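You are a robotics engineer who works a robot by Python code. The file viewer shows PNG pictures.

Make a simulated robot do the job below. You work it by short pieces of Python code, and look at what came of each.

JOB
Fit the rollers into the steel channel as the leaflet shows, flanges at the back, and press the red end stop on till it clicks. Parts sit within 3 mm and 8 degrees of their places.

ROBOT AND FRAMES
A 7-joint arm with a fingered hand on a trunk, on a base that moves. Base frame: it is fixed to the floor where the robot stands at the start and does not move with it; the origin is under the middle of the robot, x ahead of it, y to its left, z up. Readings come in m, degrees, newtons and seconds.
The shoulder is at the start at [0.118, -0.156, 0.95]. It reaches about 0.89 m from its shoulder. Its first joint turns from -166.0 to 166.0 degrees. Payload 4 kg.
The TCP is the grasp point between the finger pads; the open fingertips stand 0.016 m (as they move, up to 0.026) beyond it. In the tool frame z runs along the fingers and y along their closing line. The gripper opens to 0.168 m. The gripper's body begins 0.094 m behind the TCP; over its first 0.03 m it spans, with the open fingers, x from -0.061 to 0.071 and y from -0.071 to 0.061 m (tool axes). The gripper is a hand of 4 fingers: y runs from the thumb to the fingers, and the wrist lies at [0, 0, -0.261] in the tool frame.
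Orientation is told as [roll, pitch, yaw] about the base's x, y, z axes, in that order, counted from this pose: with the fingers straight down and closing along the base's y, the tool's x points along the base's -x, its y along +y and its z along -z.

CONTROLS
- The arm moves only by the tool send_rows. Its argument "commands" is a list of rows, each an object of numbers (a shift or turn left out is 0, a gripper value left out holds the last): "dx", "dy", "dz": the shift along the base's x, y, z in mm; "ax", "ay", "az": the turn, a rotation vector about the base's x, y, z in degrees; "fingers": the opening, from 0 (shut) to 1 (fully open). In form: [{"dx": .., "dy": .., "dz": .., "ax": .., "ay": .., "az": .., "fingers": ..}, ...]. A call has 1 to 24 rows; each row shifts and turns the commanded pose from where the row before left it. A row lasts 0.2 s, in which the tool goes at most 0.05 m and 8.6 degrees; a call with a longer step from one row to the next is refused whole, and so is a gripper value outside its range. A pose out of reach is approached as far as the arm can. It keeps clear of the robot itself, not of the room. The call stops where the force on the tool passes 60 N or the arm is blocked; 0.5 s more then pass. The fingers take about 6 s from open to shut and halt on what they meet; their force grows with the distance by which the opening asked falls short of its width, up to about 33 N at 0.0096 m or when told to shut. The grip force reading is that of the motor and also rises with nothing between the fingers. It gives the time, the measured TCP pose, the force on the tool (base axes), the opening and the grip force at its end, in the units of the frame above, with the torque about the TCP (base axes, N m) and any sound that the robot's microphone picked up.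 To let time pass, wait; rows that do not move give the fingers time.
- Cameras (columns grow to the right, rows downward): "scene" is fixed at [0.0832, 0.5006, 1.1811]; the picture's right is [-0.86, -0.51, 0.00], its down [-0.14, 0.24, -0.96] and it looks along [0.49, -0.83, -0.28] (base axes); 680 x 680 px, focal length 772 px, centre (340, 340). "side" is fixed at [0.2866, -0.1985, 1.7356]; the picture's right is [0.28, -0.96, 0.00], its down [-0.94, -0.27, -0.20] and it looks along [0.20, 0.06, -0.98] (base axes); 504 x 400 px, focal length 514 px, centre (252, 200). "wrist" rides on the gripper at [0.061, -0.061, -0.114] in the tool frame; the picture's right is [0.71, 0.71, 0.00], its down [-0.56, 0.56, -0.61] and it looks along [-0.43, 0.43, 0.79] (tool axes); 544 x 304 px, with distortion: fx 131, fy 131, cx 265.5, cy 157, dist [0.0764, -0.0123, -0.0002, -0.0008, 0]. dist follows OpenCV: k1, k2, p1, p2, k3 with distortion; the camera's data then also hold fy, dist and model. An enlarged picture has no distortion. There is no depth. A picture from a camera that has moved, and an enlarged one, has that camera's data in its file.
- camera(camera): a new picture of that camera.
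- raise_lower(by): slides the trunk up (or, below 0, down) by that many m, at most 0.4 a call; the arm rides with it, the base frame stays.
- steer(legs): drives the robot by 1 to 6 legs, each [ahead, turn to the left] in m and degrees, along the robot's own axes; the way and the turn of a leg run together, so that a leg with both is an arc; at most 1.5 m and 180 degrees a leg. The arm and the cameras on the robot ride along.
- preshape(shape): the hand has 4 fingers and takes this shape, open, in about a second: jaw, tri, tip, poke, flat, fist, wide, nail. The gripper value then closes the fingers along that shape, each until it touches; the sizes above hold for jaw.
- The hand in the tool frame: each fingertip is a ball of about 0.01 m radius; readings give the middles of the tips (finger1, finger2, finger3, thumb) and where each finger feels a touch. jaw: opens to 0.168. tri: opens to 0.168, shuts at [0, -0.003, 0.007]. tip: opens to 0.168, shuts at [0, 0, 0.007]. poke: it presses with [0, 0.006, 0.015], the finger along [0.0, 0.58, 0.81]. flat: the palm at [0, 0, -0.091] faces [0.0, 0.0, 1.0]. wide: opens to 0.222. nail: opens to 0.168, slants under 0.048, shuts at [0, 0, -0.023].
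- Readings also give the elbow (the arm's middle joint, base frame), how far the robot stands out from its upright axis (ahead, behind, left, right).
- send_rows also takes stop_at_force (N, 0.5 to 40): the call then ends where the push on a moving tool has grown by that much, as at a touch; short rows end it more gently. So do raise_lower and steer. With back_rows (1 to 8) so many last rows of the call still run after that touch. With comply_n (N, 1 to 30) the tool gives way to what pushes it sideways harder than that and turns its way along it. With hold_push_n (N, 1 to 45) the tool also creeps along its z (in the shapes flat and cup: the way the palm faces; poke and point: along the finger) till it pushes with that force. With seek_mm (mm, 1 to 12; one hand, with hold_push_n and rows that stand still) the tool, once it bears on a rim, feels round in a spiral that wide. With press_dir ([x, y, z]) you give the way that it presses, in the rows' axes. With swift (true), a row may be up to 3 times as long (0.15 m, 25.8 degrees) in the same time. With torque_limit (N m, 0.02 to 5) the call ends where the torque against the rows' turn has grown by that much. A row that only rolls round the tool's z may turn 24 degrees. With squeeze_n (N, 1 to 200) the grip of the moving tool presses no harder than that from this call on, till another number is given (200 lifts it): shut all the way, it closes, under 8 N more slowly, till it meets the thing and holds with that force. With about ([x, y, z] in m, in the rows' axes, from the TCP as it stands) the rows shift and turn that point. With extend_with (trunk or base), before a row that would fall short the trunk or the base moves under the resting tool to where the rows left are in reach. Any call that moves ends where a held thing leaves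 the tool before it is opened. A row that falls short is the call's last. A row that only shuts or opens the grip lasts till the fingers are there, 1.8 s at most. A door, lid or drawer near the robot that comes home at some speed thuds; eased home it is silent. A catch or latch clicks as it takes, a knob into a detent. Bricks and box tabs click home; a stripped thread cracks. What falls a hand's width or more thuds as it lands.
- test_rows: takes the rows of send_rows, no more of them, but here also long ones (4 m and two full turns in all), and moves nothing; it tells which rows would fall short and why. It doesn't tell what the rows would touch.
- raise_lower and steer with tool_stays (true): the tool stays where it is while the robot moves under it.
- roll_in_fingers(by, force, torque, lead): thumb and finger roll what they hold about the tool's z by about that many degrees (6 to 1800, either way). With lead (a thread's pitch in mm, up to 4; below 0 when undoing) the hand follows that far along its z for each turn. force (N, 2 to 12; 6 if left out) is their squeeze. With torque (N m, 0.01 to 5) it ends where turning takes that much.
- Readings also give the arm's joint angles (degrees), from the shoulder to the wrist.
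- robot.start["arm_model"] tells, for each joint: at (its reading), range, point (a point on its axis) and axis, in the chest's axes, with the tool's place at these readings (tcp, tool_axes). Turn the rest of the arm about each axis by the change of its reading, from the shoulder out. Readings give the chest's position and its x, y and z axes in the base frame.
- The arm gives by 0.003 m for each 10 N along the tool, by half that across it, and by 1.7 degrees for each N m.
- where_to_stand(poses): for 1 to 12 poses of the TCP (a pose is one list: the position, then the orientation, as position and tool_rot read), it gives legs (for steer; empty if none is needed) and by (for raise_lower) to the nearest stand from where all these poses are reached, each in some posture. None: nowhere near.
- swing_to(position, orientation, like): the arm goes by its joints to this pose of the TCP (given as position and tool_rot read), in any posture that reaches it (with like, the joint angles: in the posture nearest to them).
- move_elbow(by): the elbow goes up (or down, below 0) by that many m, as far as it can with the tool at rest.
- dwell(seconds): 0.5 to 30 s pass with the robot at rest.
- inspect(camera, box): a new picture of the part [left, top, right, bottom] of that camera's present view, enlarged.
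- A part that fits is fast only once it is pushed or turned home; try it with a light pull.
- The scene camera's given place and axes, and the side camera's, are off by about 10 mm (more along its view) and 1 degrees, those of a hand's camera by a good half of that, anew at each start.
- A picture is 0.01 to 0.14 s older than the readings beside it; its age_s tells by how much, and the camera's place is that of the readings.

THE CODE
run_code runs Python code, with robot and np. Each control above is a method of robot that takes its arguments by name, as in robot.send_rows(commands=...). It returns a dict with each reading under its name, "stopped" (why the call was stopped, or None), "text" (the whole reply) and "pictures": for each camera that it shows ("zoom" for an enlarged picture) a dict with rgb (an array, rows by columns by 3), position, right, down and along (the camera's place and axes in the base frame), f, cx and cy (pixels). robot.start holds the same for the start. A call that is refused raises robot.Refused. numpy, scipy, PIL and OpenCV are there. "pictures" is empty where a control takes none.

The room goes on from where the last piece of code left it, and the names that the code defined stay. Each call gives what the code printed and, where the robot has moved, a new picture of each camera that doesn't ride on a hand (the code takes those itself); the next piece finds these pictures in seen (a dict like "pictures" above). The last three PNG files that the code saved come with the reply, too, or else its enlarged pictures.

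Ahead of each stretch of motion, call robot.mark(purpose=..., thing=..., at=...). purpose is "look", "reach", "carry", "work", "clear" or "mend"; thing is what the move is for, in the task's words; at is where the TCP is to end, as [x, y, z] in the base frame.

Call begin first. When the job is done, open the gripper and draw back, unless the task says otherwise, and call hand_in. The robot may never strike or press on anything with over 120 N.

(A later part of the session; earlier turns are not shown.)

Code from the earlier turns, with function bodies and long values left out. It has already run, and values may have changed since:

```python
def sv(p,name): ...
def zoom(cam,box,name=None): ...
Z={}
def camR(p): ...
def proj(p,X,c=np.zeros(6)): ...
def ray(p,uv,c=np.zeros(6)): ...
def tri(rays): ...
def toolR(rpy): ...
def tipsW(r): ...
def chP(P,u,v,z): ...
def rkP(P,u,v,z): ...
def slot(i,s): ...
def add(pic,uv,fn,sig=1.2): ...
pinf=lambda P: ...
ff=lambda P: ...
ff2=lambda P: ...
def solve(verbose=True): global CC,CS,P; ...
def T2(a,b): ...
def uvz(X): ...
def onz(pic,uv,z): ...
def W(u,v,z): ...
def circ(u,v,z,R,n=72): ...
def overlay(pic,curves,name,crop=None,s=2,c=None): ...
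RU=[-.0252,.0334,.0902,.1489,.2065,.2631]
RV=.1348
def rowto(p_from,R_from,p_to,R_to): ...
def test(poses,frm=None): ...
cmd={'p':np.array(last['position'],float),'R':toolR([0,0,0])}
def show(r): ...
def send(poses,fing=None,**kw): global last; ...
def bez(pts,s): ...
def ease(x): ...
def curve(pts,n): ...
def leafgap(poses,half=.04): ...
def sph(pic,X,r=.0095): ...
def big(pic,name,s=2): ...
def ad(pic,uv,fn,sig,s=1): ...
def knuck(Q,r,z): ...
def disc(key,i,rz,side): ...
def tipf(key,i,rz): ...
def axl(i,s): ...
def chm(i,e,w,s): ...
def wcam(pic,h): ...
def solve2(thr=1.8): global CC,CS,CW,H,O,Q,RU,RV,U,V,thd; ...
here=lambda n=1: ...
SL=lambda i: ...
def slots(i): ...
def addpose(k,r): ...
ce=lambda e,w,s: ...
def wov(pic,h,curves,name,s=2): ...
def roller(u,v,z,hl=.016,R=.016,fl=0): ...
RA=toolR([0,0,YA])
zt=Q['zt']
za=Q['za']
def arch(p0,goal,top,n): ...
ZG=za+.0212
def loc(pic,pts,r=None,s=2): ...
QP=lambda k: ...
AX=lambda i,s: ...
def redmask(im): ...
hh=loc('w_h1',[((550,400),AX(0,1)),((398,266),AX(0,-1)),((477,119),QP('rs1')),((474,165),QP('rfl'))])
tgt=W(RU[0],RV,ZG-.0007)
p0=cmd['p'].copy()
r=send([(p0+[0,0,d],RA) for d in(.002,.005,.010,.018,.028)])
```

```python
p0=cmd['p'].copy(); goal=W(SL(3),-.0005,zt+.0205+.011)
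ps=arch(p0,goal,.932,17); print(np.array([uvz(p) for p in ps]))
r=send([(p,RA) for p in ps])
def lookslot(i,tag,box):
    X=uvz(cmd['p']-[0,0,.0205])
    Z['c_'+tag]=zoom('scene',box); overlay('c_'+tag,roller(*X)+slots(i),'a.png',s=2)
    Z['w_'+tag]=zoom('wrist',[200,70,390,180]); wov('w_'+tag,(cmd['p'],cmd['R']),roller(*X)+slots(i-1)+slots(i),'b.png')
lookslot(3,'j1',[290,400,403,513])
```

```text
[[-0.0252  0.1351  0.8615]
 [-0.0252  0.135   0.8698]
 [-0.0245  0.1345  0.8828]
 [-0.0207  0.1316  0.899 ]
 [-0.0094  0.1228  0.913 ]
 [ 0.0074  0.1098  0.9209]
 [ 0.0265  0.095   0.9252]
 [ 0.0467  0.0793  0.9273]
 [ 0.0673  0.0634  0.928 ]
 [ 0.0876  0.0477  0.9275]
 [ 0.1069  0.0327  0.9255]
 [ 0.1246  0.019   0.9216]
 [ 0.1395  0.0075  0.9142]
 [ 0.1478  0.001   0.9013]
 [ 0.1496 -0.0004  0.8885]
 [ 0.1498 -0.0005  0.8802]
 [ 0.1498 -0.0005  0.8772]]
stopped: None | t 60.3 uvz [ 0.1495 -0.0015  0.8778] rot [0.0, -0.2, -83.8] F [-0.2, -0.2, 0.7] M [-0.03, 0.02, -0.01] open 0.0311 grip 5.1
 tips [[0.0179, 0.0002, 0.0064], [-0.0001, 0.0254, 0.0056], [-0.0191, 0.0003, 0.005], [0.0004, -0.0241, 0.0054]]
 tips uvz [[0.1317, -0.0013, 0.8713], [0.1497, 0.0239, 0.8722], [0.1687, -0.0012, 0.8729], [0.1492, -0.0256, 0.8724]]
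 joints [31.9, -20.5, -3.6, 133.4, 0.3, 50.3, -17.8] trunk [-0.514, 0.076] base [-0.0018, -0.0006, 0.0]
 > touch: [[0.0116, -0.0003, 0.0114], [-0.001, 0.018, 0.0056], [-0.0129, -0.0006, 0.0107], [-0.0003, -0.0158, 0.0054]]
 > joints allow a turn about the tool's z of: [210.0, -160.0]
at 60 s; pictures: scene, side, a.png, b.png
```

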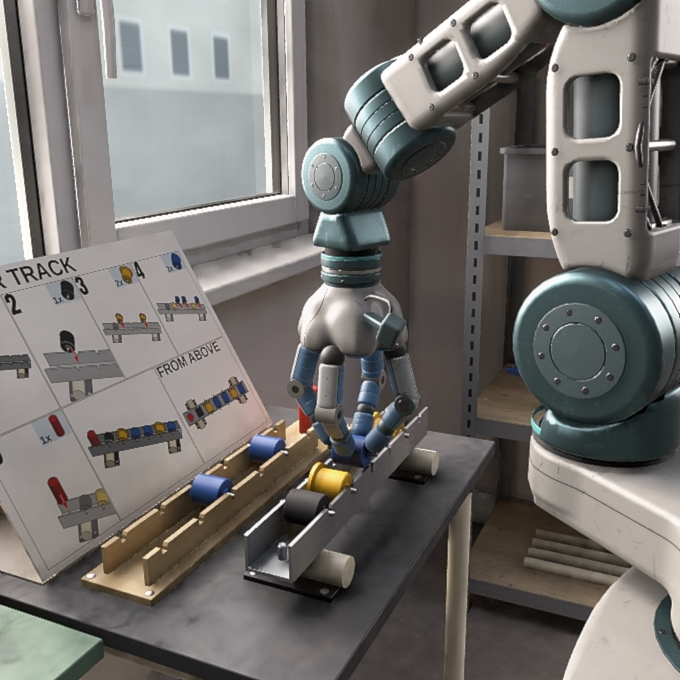

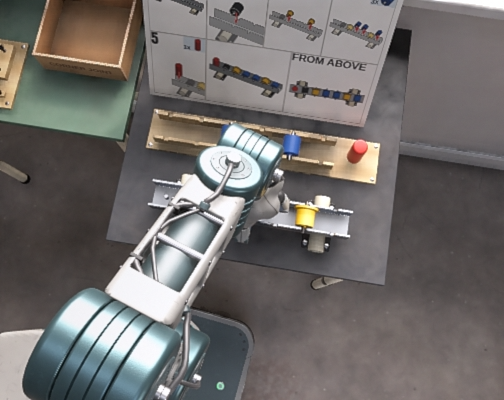

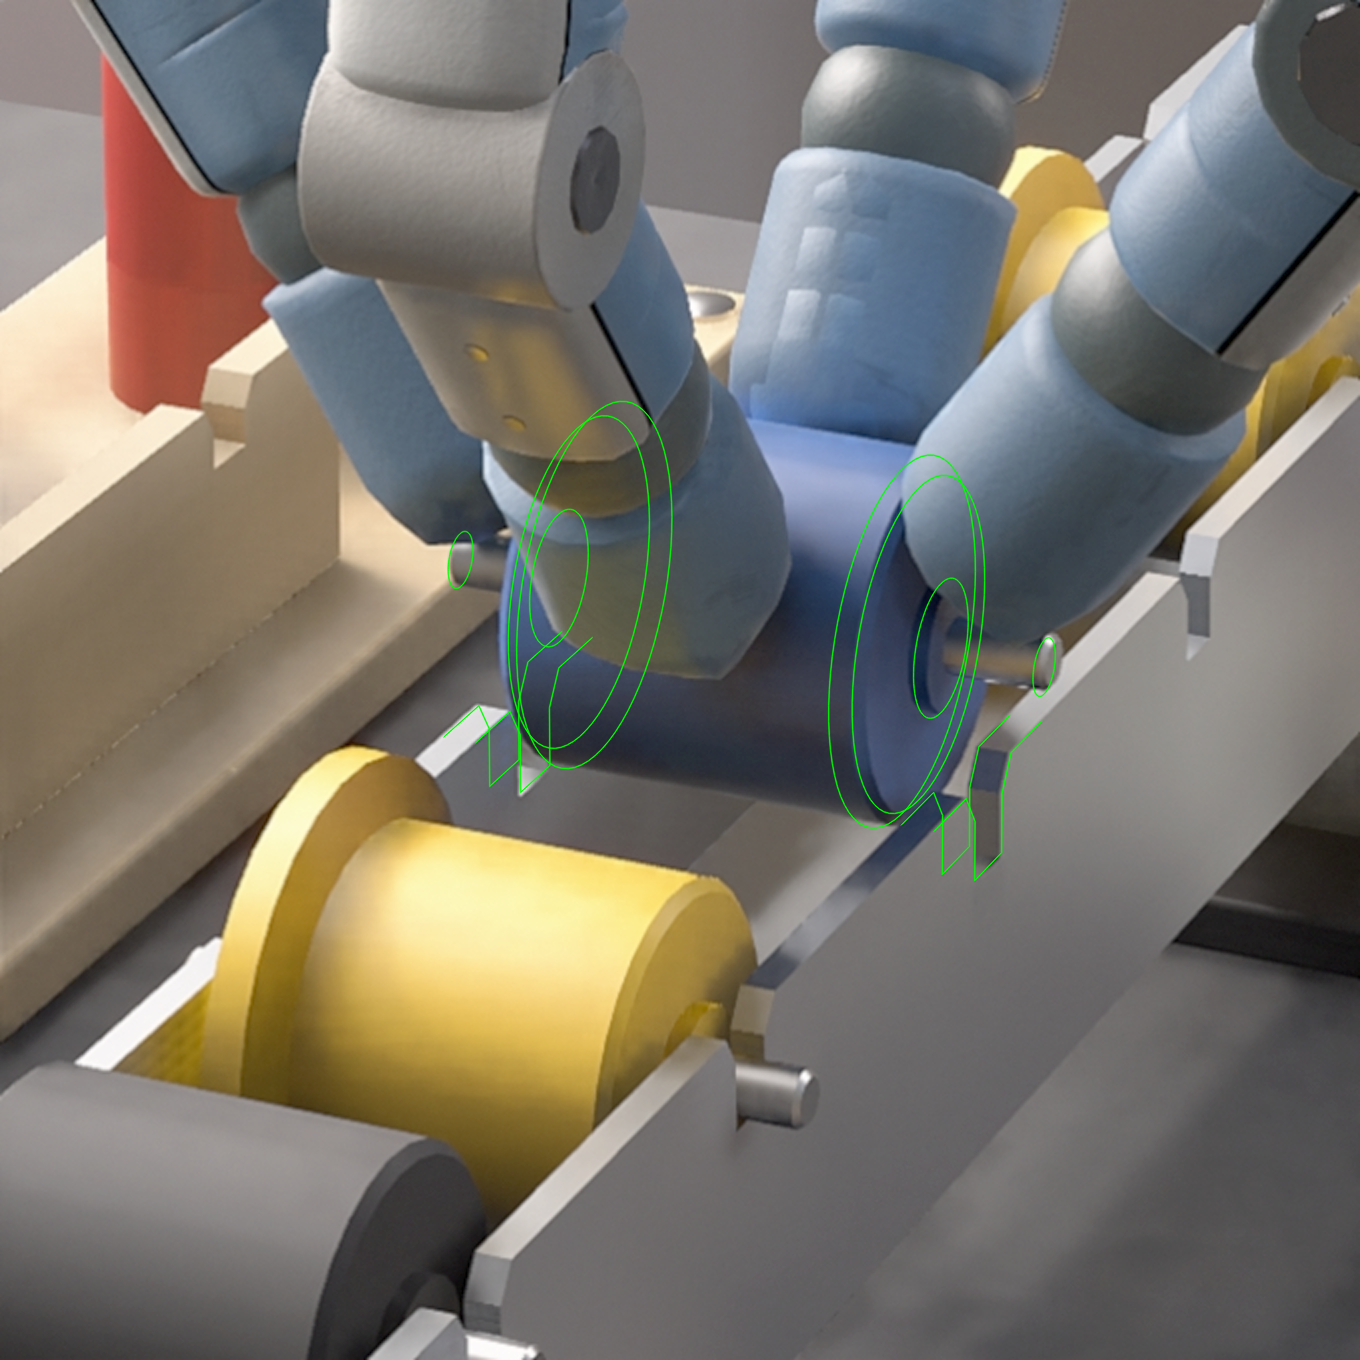

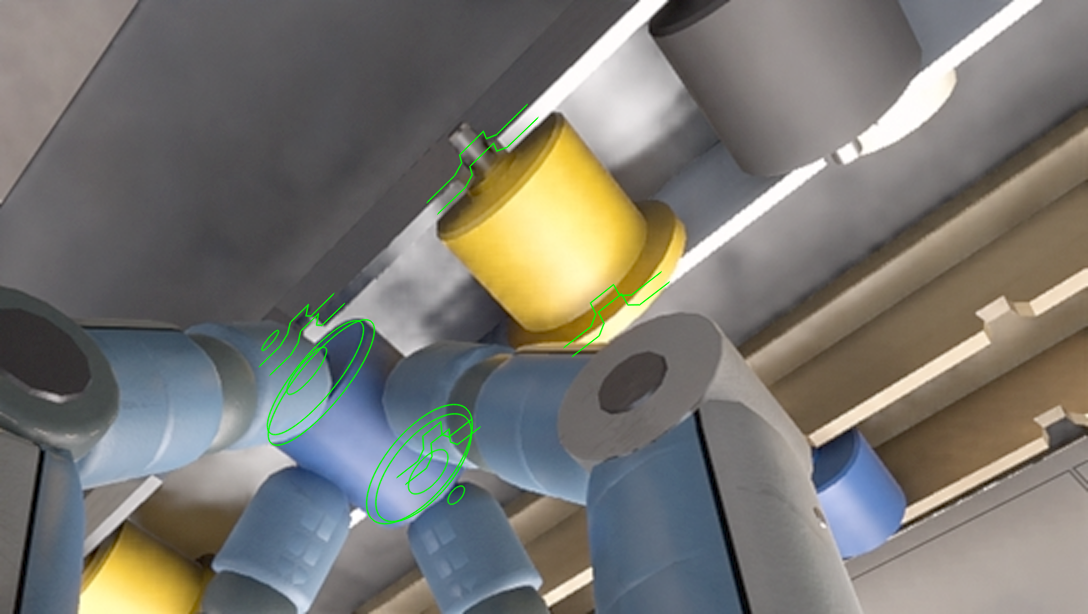

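```python
r=send([(W(SL(3)+.0002,-.0002,z),RA) for z in(.874,.870,.866,zt+.016)],stop_at_force=5)
Z['c_j2']=zoom('scene',[290,410,403,523]); big('c_j2','a.png',1)
```

```text
stopped: None | t 61.6 uvz [ 0.1489 -0.001   0.8624] rot [0.0, -0.2, -83.8] F [0.5, 0.0, -1.1] M [0.0, 0.02, -0.03] open 0.0311 grip 5.5
 tips [[0.0179, 0.0002, 0.0064], [-0.0001, 0.0254, 0.0056], [-0.0191, 0.0003, 0.005], [0.0004, -0.0241, 0.0054]]
 tips uvz [[0.131, -0.0008, 0.8559], [0.149, 0.0244, 0.8568], [0.168, -0.0007, 0.8575], [0.1485, -0.0251, 0.857]]
 joints [31.7, -20.4, -1.4, 134.6, 0.3, 46.8, -17.8] trunk [-0.514, 0.076] base [-0.0018, -0.0006, 0.0]
 > touch: [[0.0115, 0.0002, 0.011], [0.0, 0.0175, 0.0064], [-0.0124, 0.0003, 0.0096], [0.0001, -0.0164, 0.0046]]
 > joints allow a turn about the tool's z of: [210.0, -160.0]
at 62 s; pictures: scene, side, a.png
```

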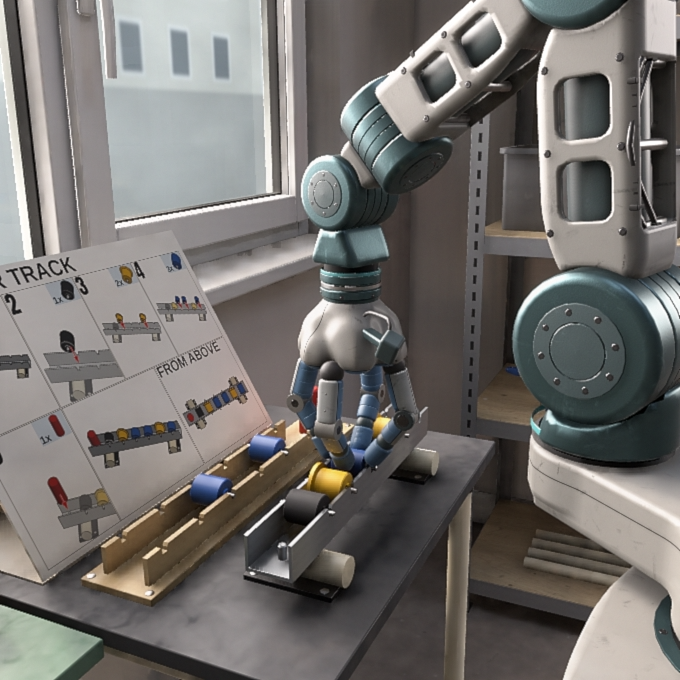

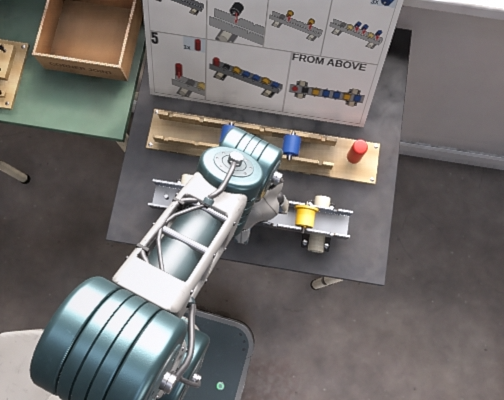

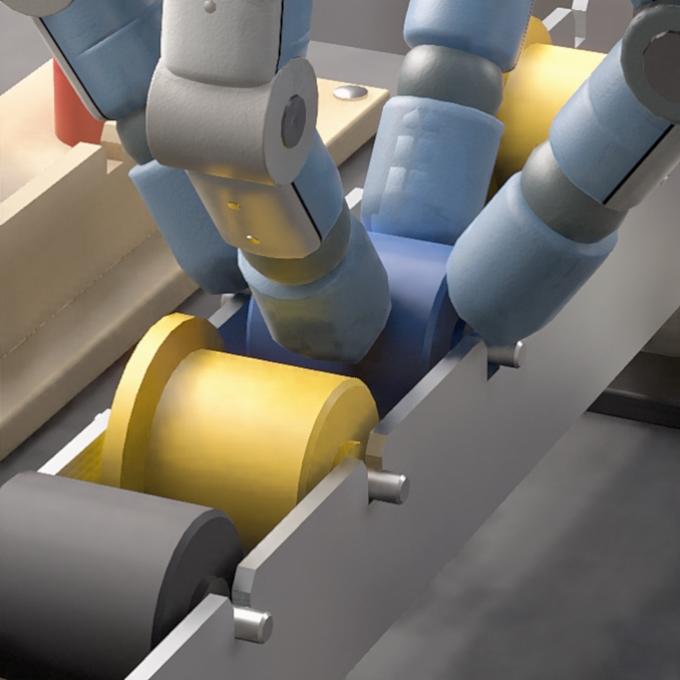

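```python
robot.mark(purpose='clear',thing='blue roller',at=list(W(SL(3),0,.89)))
r=send(here(1),0.22)
if r['grasp_force']<1.5:
    p0=cmd['p'].copy(); goal=W(RU[2],RV,ZG+.008)
    ps=arch(p0,goal,.91,13); print(np.array([uvz(p) for p in ps]))
    robot.mark(purpose='reach',thing='second blue roller',at=list(W(RU[2],RV,ZG)))
    r=send([(p,RA) for p in ps],[.22]*3+[.25]*10)
    Z['c_k1']=zoom('scene',[275,395,440,560]); big('c_k1','a.png',1)
    Z['w_k1']=zoom('wrist',[200,70,390,180]); wov('w_k1',(cmd['p'],cmd['R']),roller(RU[2],RV,za),'b.png')
```

```text
stopped: None | t 62.7 uvz [ 0.1489 -0.001   0.8624] rot [0.0, -0.2, -83.8] F [-0.5, 0.1, 0.5] M [0.0, -0.02, 0.03] open 0.0372 grip 0.1
 tips [[0.0268, 0.0006, 0.0063], [-0.0006, 0.0261, 0.0058], [-0.0266, -0.0003, 0.0061], [0.0, -0.0273, 0.006]]
 tips uvz [[0.1221, -0.0004, 0.856], [0.1495, 0.0251, 0.8566], [0.1755, -0.0013, 0.8564], [0.1489, -0.0283, 0.8564]]
 joints [31.7, -20.4, -1.4, 134.6, 0.3, 46.8, -17.8] trunk [-0.514, 0.076] base [-0.0018, -0.0006, 0.0]
 > mean force: [-0.02, 0.34, -0.04]
 > joints allow a turn about the tool's z of: [210.0, -160.0]
[[ 0.15   -0.0002  0.8655]
 [ 0.1498  0.0002  0.8758]
 [ 0.1478  0.0047  0.8907]
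 [ 0.1411  0.02    0.9011]
 [ 0.1319  0.0408  0.9053]
 [ 0.1219  0.0636  0.9064]
 [ 0.1116  0.0869  0.9048]
 [ 0.1018  0.1091  0.8996]
 [ 0.094   0.1268  0.8874]
 [ 0.0909  0.1338  0.8691]
 [ 0.0904  0.135   0.8534]
 [ 0.0903  0.1351  0.843 ]
 [ 0.0903  0.1351  0.8392]]
stopped: None | t 65.7 uvz [0.0896 0.1344 0.84  ] rot [0.0, -0.2, -83.7] F [0.3, -1.1, -1.1] M [0.0, -0.01, -0.03] open 0.0426 grip 0.1
 tips [[0.0318, 0.0007, 0.0059], [0.0003, 0.03, 0.0055], [-0.0289, -0.0003, 0.0066], [-0.0004, -0.0299, 0.0063]]
 tips uvz [[0.0578, 0.1351, 0.834], [0.0892, 0.1644, 0.8345], [0.1185, 0.1342, 0.8335], [0.0901, 0.1045, 0.8337]]
 joints [19.3, -17.7, 21.7, 109.1, 0.3, 49.2, -8.1] trunk [-0.514, 0.076] base [-0.0018, -0.0006, 0.0]
 > joints allow a turn about the tool's z of: [190.0, -170.0]
at 66 s; pictures: scene, side, a.png, b.png
```

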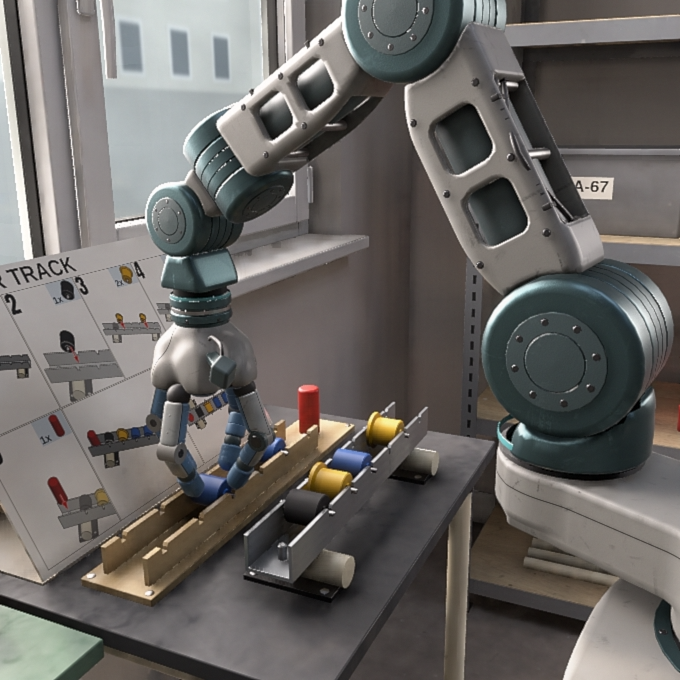

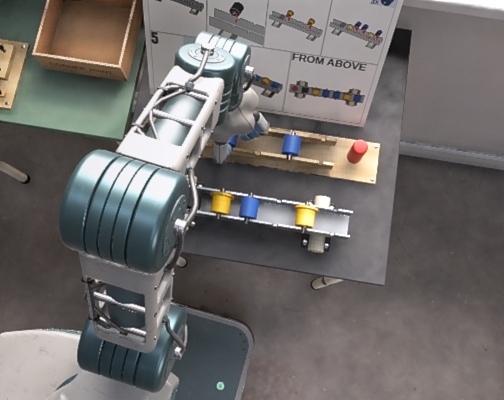

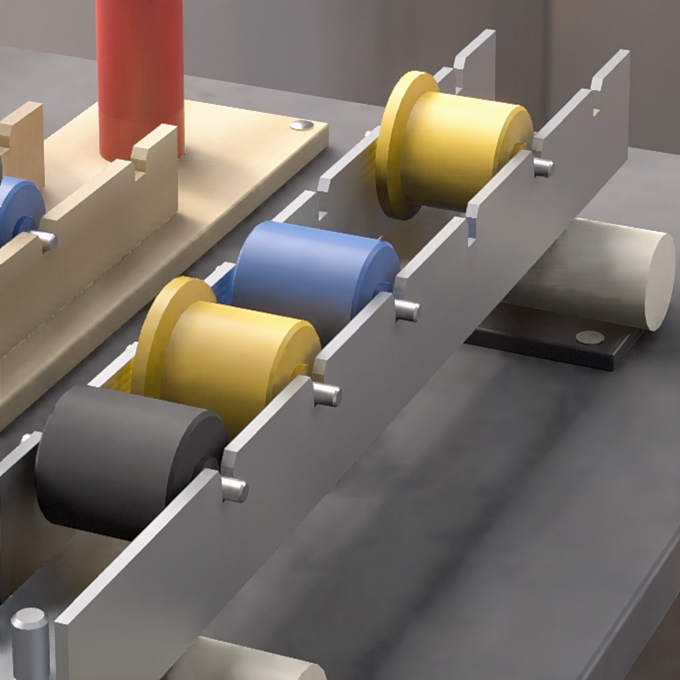

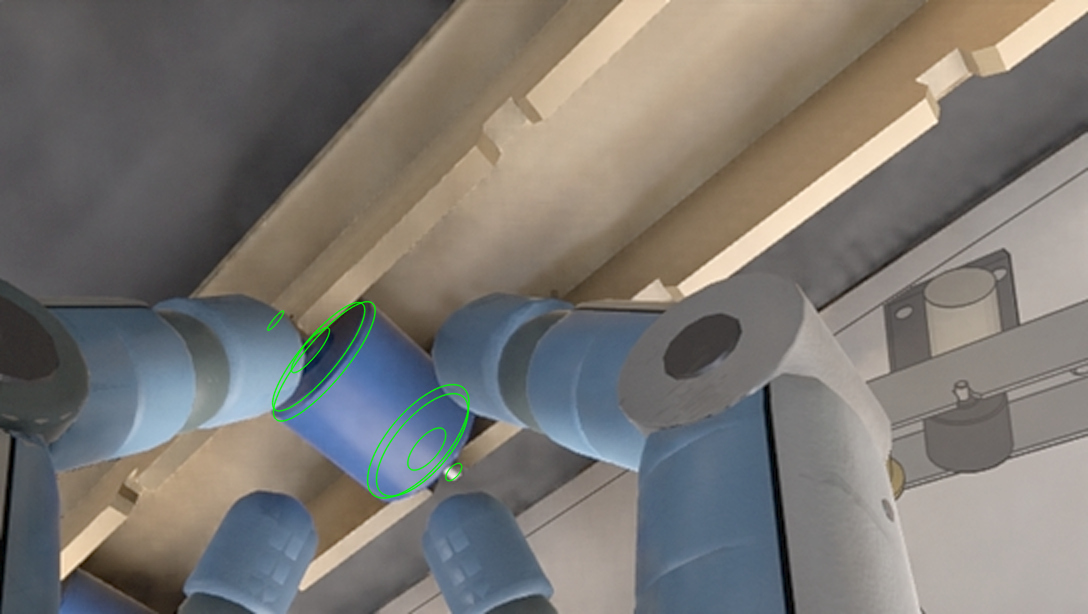

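```python
def pick_carry(j,i,name,n,du=0,dv=0):
    r=send([(W(RU[j]+du,RV+dv,z),RA) for z in(ZG+.0035,ZG-.001)],stop_at_force=6)
    r=send(here(1),0.0,squeeze_n=8)
    t=np.array(r['fingertips']); off=((t[0,0]+t[2,0])/2,(t[1,1]+t[3,1])/2); print('off',off)
    if r['stopped'] or not .024<r['opening']<.037 or max(map(abs,off))>.002: return False
    robot.mark(purpose='carry',thing=name,at=list(W(SL(i),0,.862)))
    p0=cmd['p'].copy(); goal=W(SL(i),0,zt+.0205+.011)
    ps=arch(p0,goal,.932,n); print(np.array([uvz(p) for p in ps]))
    r=send([(p,RA) for p in ps]); return True
if pick_carry(2,4,'second blue roller',18): lookslot(4,'l1',[310,385,423,498])
```

```text
stopped: None | t 66.5 uvz [0.0896 0.1337 0.8292] rot [0.0, -0.2, -83.8] F [0.0, -0.6, -0.2] M [0.02, -0.03, -0.02] open 0.0426 grip 0.0
 tips [[0.0318, 0.0007, 0.0059], [0.0003, 0.03, 0.0055], [-0.0289, -0.0003, 0.0066], [-0.0004, -0.0299, 0.0063]]
 tips uvz [[0.0578, 0.1344, 0.8232], [0.0893, 0.1637, 0.8237], [0.1185, 0.1334, 0.8227], [0.09, 0.1038, 0.8229]]
 joints [19.4, -17.6, 22.8, 109.7, 0.3, 47.5, -8.2] trunk [-0.514, 0.076] base [-0.0018, -0.0006, 0.0]
 > joints allow a turn about the tool's z of: [190.0, -170.0]
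stopped: None | t 68.1 uvz [0.09  0.135 0.83 ] rot [0.1, -0.2, -83.8] F [-0.2, -0.4, 1.3] M [0.01, -0.04, -0.01] open 0.0312 grip 8.0
 tips [[0.0186, -0.0004, 0.0065], [-0.0001, 0.0271, 0.0068], [-0.0205, 0.0003, 0.0059], [-0.0003, -0.0269, 0.0053]]
 tips uvz [[0.0715, 0.1346, 0.8234], [0.0902, 0.1621, 0.8232], [0.1106, 0.1353, 0.8242], [0.0904, 0.1081, 0.8247]]
 joints [19.4, -17.7, 22.7, 109.8, 0.3, 47.5, -8.2] trunk [-0.514, 0.076] base [-0.0018, -0.0006, 0.0]
 > mean force: [0.14, -0.03, 0.89]
 > touch: [[0.0125, -0.0003, 0.0103], [0.0003, 0.0275, 0.0172], [-0.0133, 0.0003, 0.0098], [-0.0004, -0.0274, 0.017]]
 > joints allow a turn about the tool's z of: [190.0, -170.0]
off (np.float64(-0.0009500000000000012), np.float64(9.99999999999994e-05))
[[ 0.0903  0.1351  0.8327]
 [ 0.0903  0.1351  0.8396]
 [ 0.0904  0.135   0.8505]
 [ 0.0908  0.1345  0.8648]
 [ 0.0923  0.1326  0.8817]
 [ 0.097   0.1269  0.8994]
 [ 0.1067  0.1149  0.9135]
 [ 0.1197  0.0989  0.9216]
 [ 0.1337  0.0815  0.9257]
 [ 0.148   0.0639  0.9273]
 [ 0.1619  0.0467  0.927 ]
 [ 0.1751  0.0305  0.9248]
 [ 0.1869  0.0159  0.92  ]
 [ 0.1957  0.0051  0.9105]
 [ 0.1991  0.0008  0.8975]
 [ 0.1997  0.0001  0.8866]
 [ 0.1998  0.      0.8797]
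 [ 0.1998 -0.      0.8772]]
stopped: None | t 72.0 uvz [ 0.2011 -0.0006  0.8781] rot [0.0, -0.2, -83.8] F [-0.2, -0.1, -0.1] M [0.0, -0.01, 0.03] open 0.0315 grip 8.4
 tips [[0.0186, -0.0004, 0.0065], [-0.0001, 0.0271, 0.0068], [-0.019, 0.0004, 0.0053], [-0.0003, -0.0269, 0.0053]]
 tips uvz [[0.1826, -0.001, 0.8715], [0.2013, 0.0265, 0.8713], [0.2202, -0.0002, 0.8729], [0.2015, -0.0275, 0.8728]]
 joints [36.7, -18.2, 1.4, 127.9, 0.3, 50.8, -24.9] trunk [-0.514, 0.076] base [-0.0018, -0.0006, 0.0]
 > touch: [[0.0131, 0.0007, 0.0095], [0.0003, 0.0286, 0.0183], [-0.0126, 0.0003, 0.0101], [-0.0001, -0.0282, 0.0167]]
 > joints allow a turn about the tool's z of: [220.0, -160.0]
at 72 s; pictures: scene, side, a.png, b.png
```

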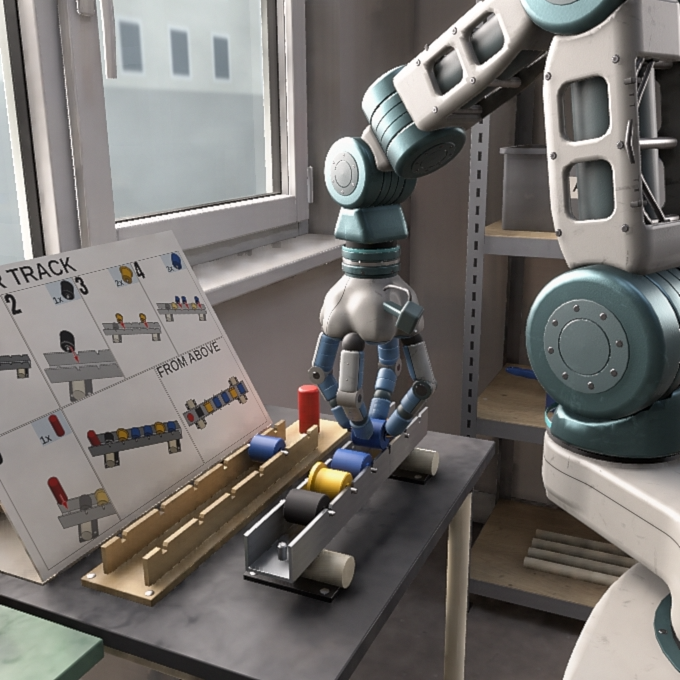

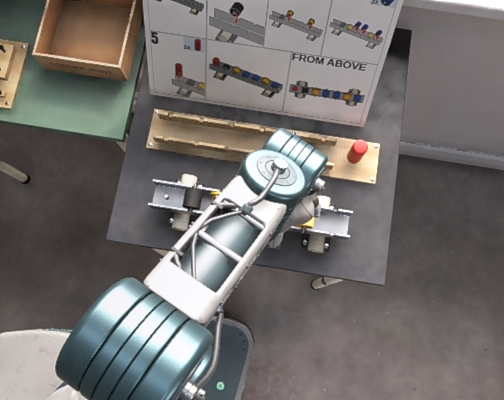

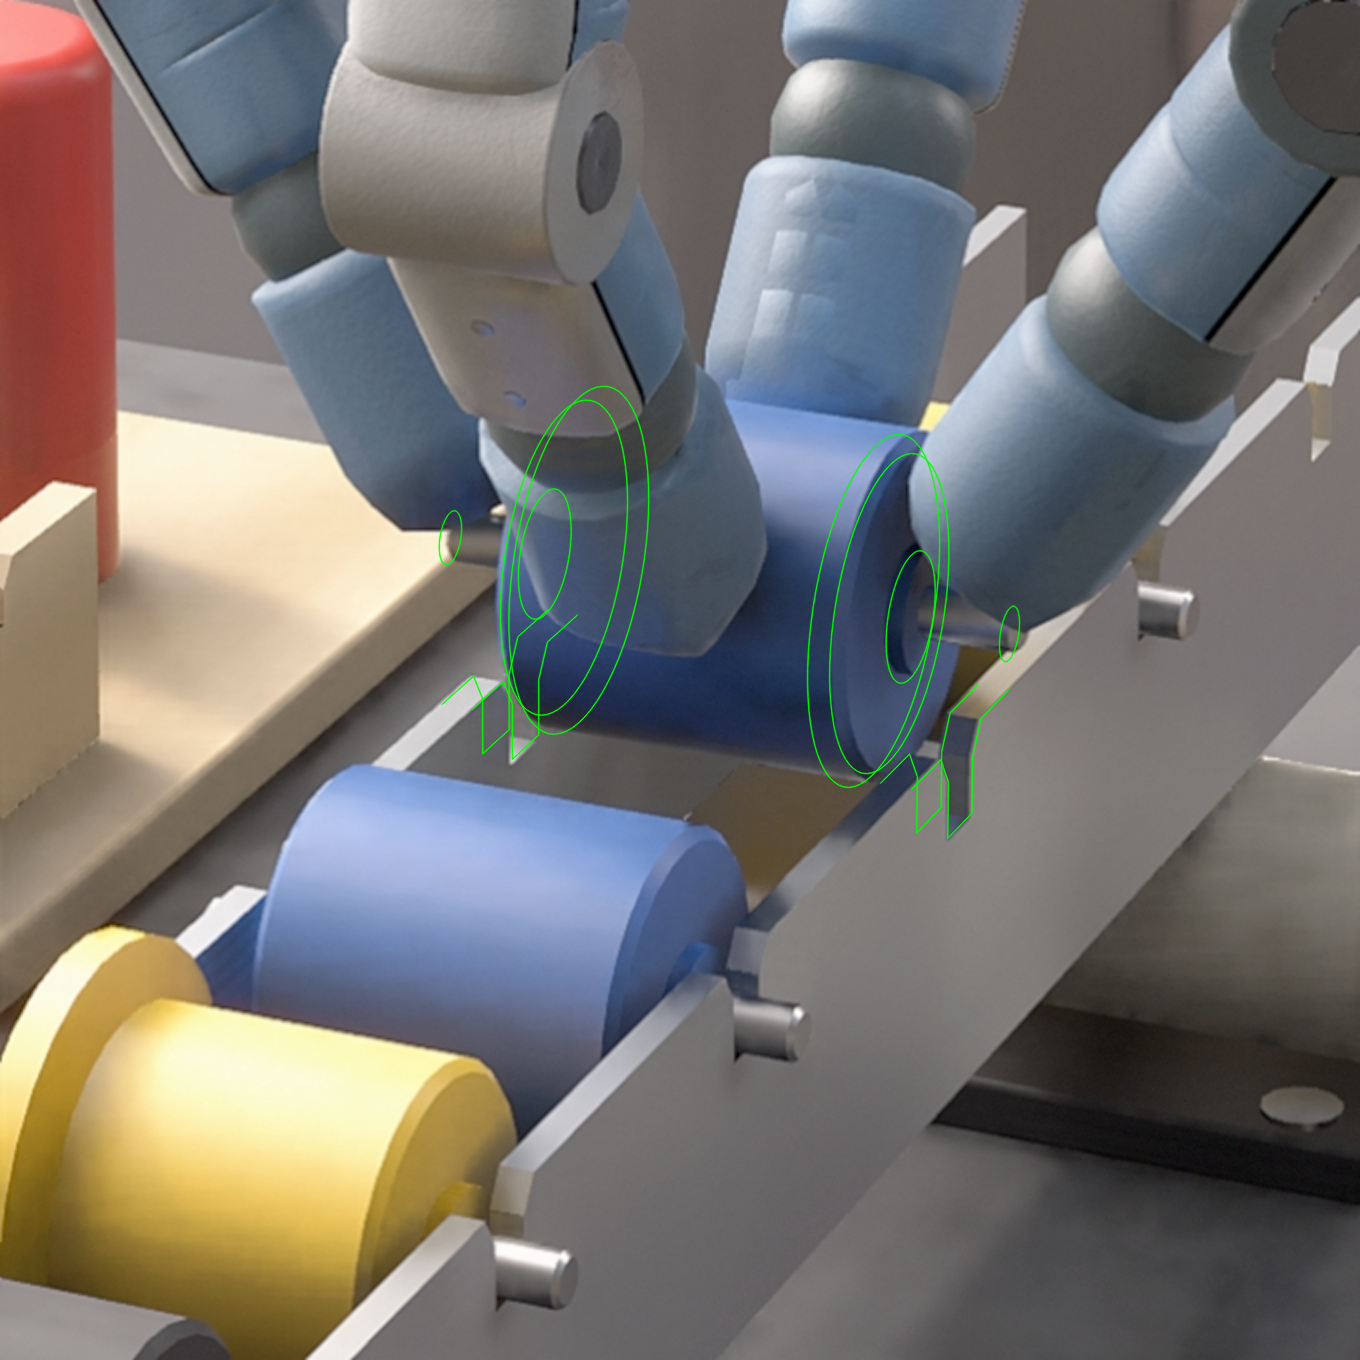

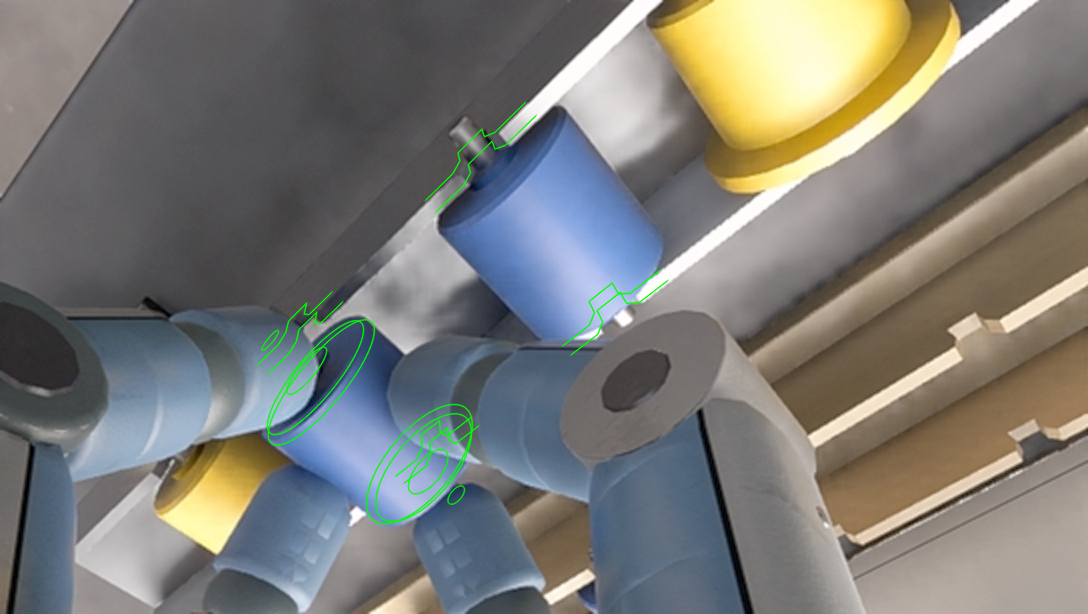

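```python
r=send([(W(SL(4)-.0003,.0007,z),RA) for z in(.874,.8695,.865,zt+.0152)],stop_at_force=4)
Z['c_l2']=zoom('scene',[310,395,423,508]); big('c_l2','a.png',1)
```

```text
stopped: None | t 73.3 uvz [ 0.1992 -0.0008  0.8619] rot [0.0, -0.2, -83.8] F [0.9, 0.0, -0.2] M [0.01, -0.01, -0.04] open 0.0315 grip 7.7
 tips [[0.0186, -0.0004, 0.0065], [-0.0001, 0.0271, 0.0068], [-0.019, 0.0004, 0.0053], [-0.0003, -0.0269, 0.0053]]
 tips uvz [[0.1806, -0.0012, 0.8553], [0.1993, 0.0263, 0.8551], [0.2182, -0.0004, 0.8567], [0.1995, -0.0277, 0.8566]]
 joints [36.5, -18.2, 3.4, 129.3, 0.3, 47.4, -24.8] trunk [-0.514, 0.076] base [-0.0018, -0.0006, 0.0]
 > touch: [[0.0131, 0.0006, 0.0095], [0.0006, 0.0275, 0.0176], [-0.0132, -0.0001, 0.0092], [0.0006, -0.0276, 0.0179]]
 > joints allow a turn about the tool's z of: [220.0, -160.0]
at 73 s; pictures: scene, side, a.png
```

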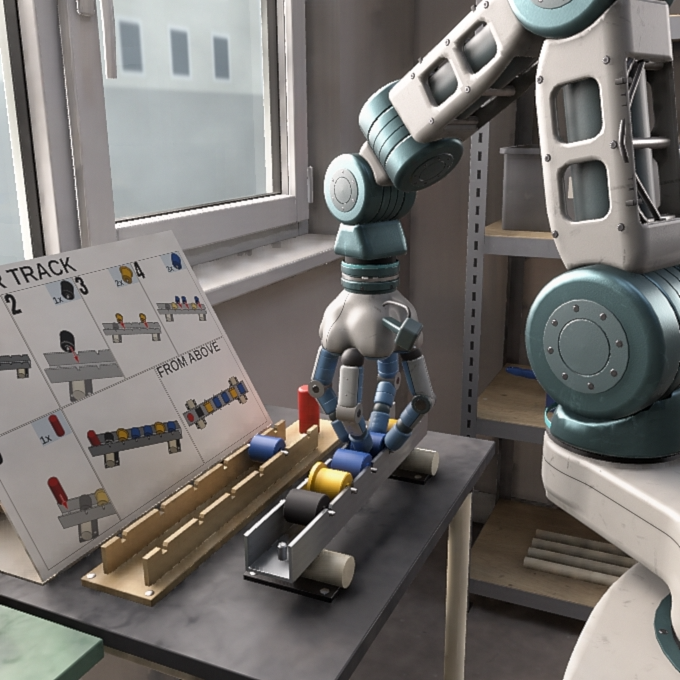

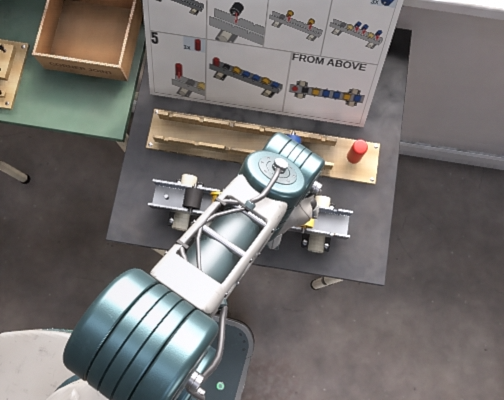

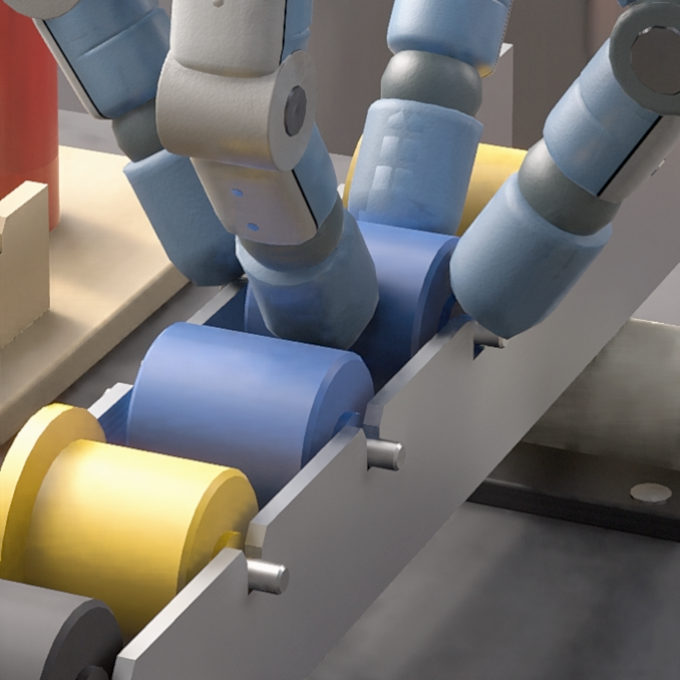

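```python
robot.mark(purpose='clear',thing='second blue roller',at=list(W(SL(4),0,.89)))
r=send(here(1),0.232)
if r['grasp_force']<1.5:
    p0=cmd['p'].copy(); goal=W(RU[4],RV,ZG+.008)
    ps=arch(p0,goal,.91,13)
    robot.mark(purpose='reach',thing='third blue roller',at=list(W(RU[4],RV,ZG)))
    r=send([(p,RA) for p in ps],[.232]*2+[.252]*11)
    Z['w_m1']=zoom('wrist',[200,70,390,180]); wov('w_m1',(cmd['p'],cmd['R']),roller(RU[4],RV,za),'b.png')
Z['c_m1']=zoom('scene',[275,395,440,560]); big('c_m1','a.png',1)
```

```text
stopped: None | t 74.4 uvz [ 0.1993 -0.0008  0.8617] rot [0.0, -0.2, -83.8] F [0.4, 0.5, 0.5] M [-0.01, -0.03, -0.01] open 0.0381 grip 0.1
 tips [[0.0284, 0.0001, 0.0065], [0.0008, 0.029, 0.0065], [-0.0297, 0.0005, 0.007], [0.0004, -0.0296, 0.0065]]
 tips uvz [[0.1709, -0.0007, 0.8551], [0.1985, 0.0282, 0.8552], [0.229, -0.0003, 0.8548], [0.1989, -0.0304, 0.8552]]
 joints [36.5, -18.2, 3.3, 129.3, 0.3, 47.3, -24.8] trunk [-0.514, 0.076] base [-0.0018, -0.0006, 0.0]
 > mean force: [0.21, -0.13, -0.28]
 > joints allow a turn about the tool's z of: [220.0, -160.0]
stopped: None | t 77.3 uvz [0.2078 0.1348 0.8383] rot [0.0, -0.1, -83.8] F [-0.7, 0.3, 0.0] M [0.03, 0.01, 0.01] open 0.0435 grip 0.1
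 tips [[0.0311, -0.0003, 0.0075], [-0.0002, 0.03, 0.0068], [-0.0313, -0.0002, 0.0065], [0.0004, -0.0306, 0.0067]]
 tips uvz [[0.1767, 0.1345, 0.8307], [0.208, 0.1648, 0.8315], [0.2391, 0.1346, 0.8319], [0.2074, 0.1042, 0.8316]]
 joints [28.6, -13.9, 28.6, 98.3, 0.3, 53.2, -21.1] trunk [-0.514, 0.076] base [-0.0018, -0.0006, 0.0]
 > joints allow a turn about the tool's z of: [200.0, -160.0]
at 77 s; pictures: scene, side, b.png, a.png
```

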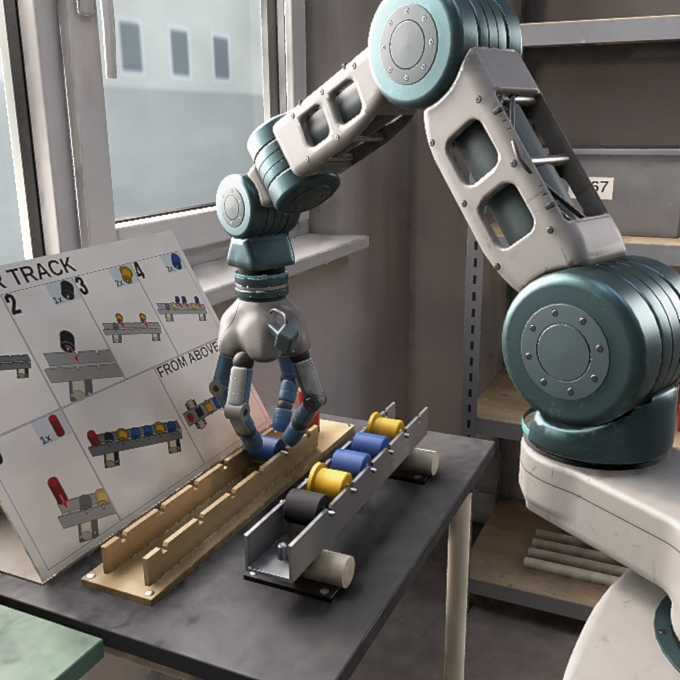

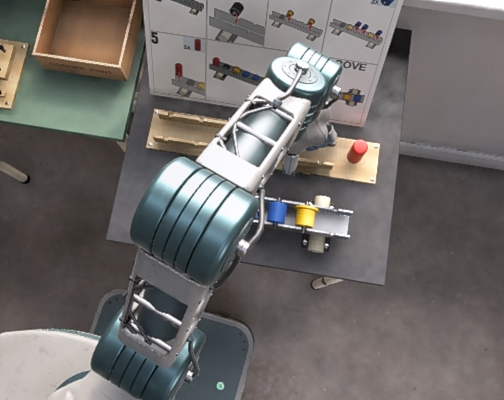

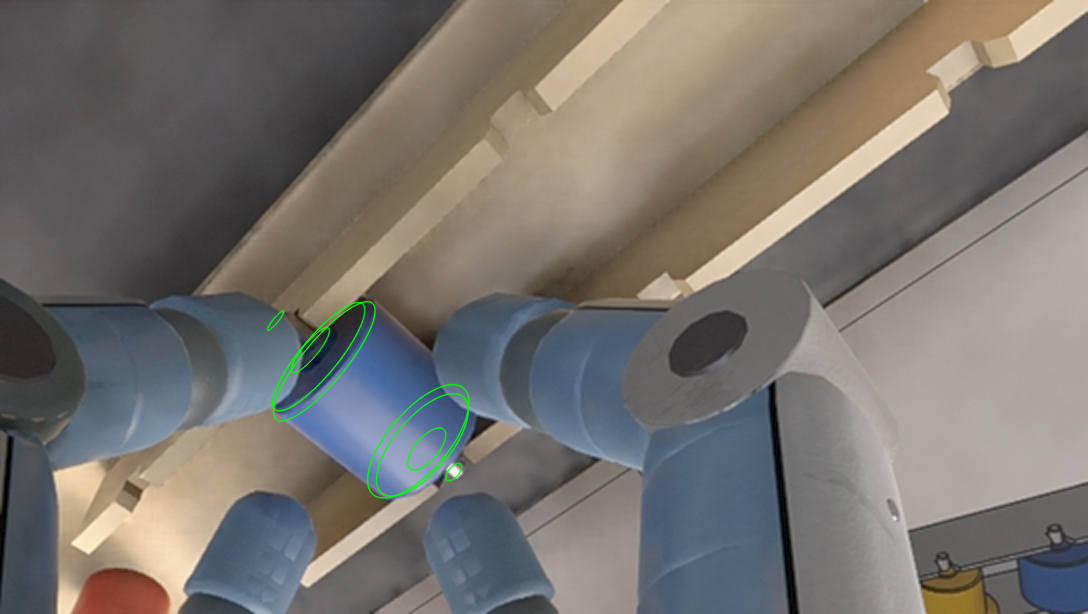

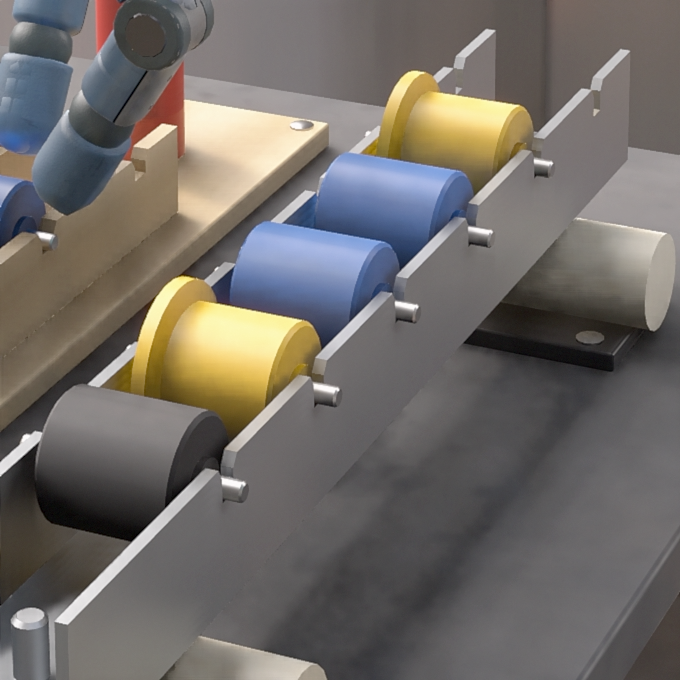

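```python
cmd['p']=W(RU[4]+.0005,RV-.0002,.8380)
if pick_carry(4,6,'third blue roller',18): lookslot(6,'n1',[345,350,458,463])
```

```text
stopped: None | t 78.1 uvz [0.2064 0.1353 0.8329] rot [0.1, -0.2, -83.8] F [0.2, 0.1, -0.6] M [0.01, 0.05, -0.02] open 0.0435 grip 0.0
 tips [[0.0311, -0.0003, 0.0075], [-0.0002, 0.03, 0.0068], [-0.0313, -0.0002, 0.0065], [0.0004, -0.0306, 0.0067]]
 tips uvz [[0.1753, 0.135, 0.8253], [0.2066, 0.1653, 0.8262], [0.2377, 0.1351, 0.8265], [0.206, 0.1047, 0.8261]]
 joints [28.6, -14.0, 29.3, 98.7, 0.3, 52.0, -21.1] trunk [-0.514, 0.076] base [-0.0018, -0.0006, 0.0]
 > joints allow a turn about the tool's z of: [200.0, -160.0]
stopped: None | t 79.8 uvz [0.2069 0.1353 0.8332] rot [0.1, -0.2, -83.7] F [2.5, 0.4, 2.8] M [0.0, -0.06, -0.01] open 0.0259 grip 8.2
 tips [[0.0183, -0.0004, 0.0056], [-0.0002, 0.0248, 0.0069], [-0.0166, -0.0005, 0.0058], [-0.0001, -0.0242, 0.0062]]
 tips uvz [[0.1886, 0.1348, 0.8275], [0.207, 0.1601, 0.8263], [0.2235, 0.1348, 0.8275], [0.207, 0.1111, 0.827]]
 joints [28.6, -14.0, 29.2, 98.7, 0.3, 52.0, -21.1] trunk [-0.514, 0.076] base [-0.0018, -0.0006, 0.0]
 > mean force: [0.44, 0.02, 1.08]
 > touch: [[0.0125, -0.0001, 0.0103], [-0.0019, 0.0207, 0.0112], [-0.0104, -0.0009, 0.0107], [-0.0009, -0.0164, 0.0068]]
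 > joints allow a turn about the tool's z of: [200.0, -160.0]
off (np.float64(0.0008500000000000001), np.float64(0.0002999999999999999))
[[ 0.2073  0.1351  0.8326]
 [ 0.2073  0.1351  0.8393]
 [ 0.2074  0.135   0.8499]
 [ 0.2077  0.1346  0.8637]
 [ 0.2088  0.1329  0.8801]
 [ 0.2123  0.1278  0.8976]
 [ 0.2201  0.1164  0.9123]
 [ 0.2311  0.1003  0.9211]
 [ 0.2433  0.0825  0.9255]
 [ 0.2557  0.0645  0.9273]
 [ 0.2678  0.0468  0.927 ]
 [ 0.2792  0.0301  0.9248]
 [ 0.2893  0.0153  0.9196]
 [ 0.2966  0.0046  0.9097]
 [ 0.2993  0.0007  0.8968]
 [ 0.2998  0.0001  0.8863]
 [ 0.2998  0.      0.8796]
 [ 0.2998 -0.      0.8772]]
stopped: None | t 83.8 uvz [ 0.2988 -0.0013  0.8783] rot [0.0, -0.2, -83.8] F [-1.3, -0.3, -0.1] M [-0.01, 0.02, 0.0] open 0.0263 grip 8.7
 tips [[0.0169, -0.0003, 0.005], [0.0001, 0.0232, 0.0069], [-0.0166, -0.0005, 0.0058], [-0.0001, -0.0242, 0.0062]]
 tips uvz [[0.2819, -0.0016, 0.8732], [0.2987, 0.0219, 0.8714], [0.3154, -0.0018, 0.8726], [0.2989, -0.0255, 0.8721]]
 joints [42.0, -10.8, 11.8, 114.3, 0.3, 53.8, -37.6] trunk [-0.514, 0.076] base [-0.0018, -0.0006, 0.0]
 > touch: [[0.0127, -0.0002, 0.0113], [-0.0004, 0.017, 0.0073], [-0.0099, 0.0001, 0.0109], [0.0002, -0.0175, 0.0066]]
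 > joints allow a turn about the tool's z of: [220.0, -140.0]
at 84 s; pictures: scene, side, a.png, b.png
```

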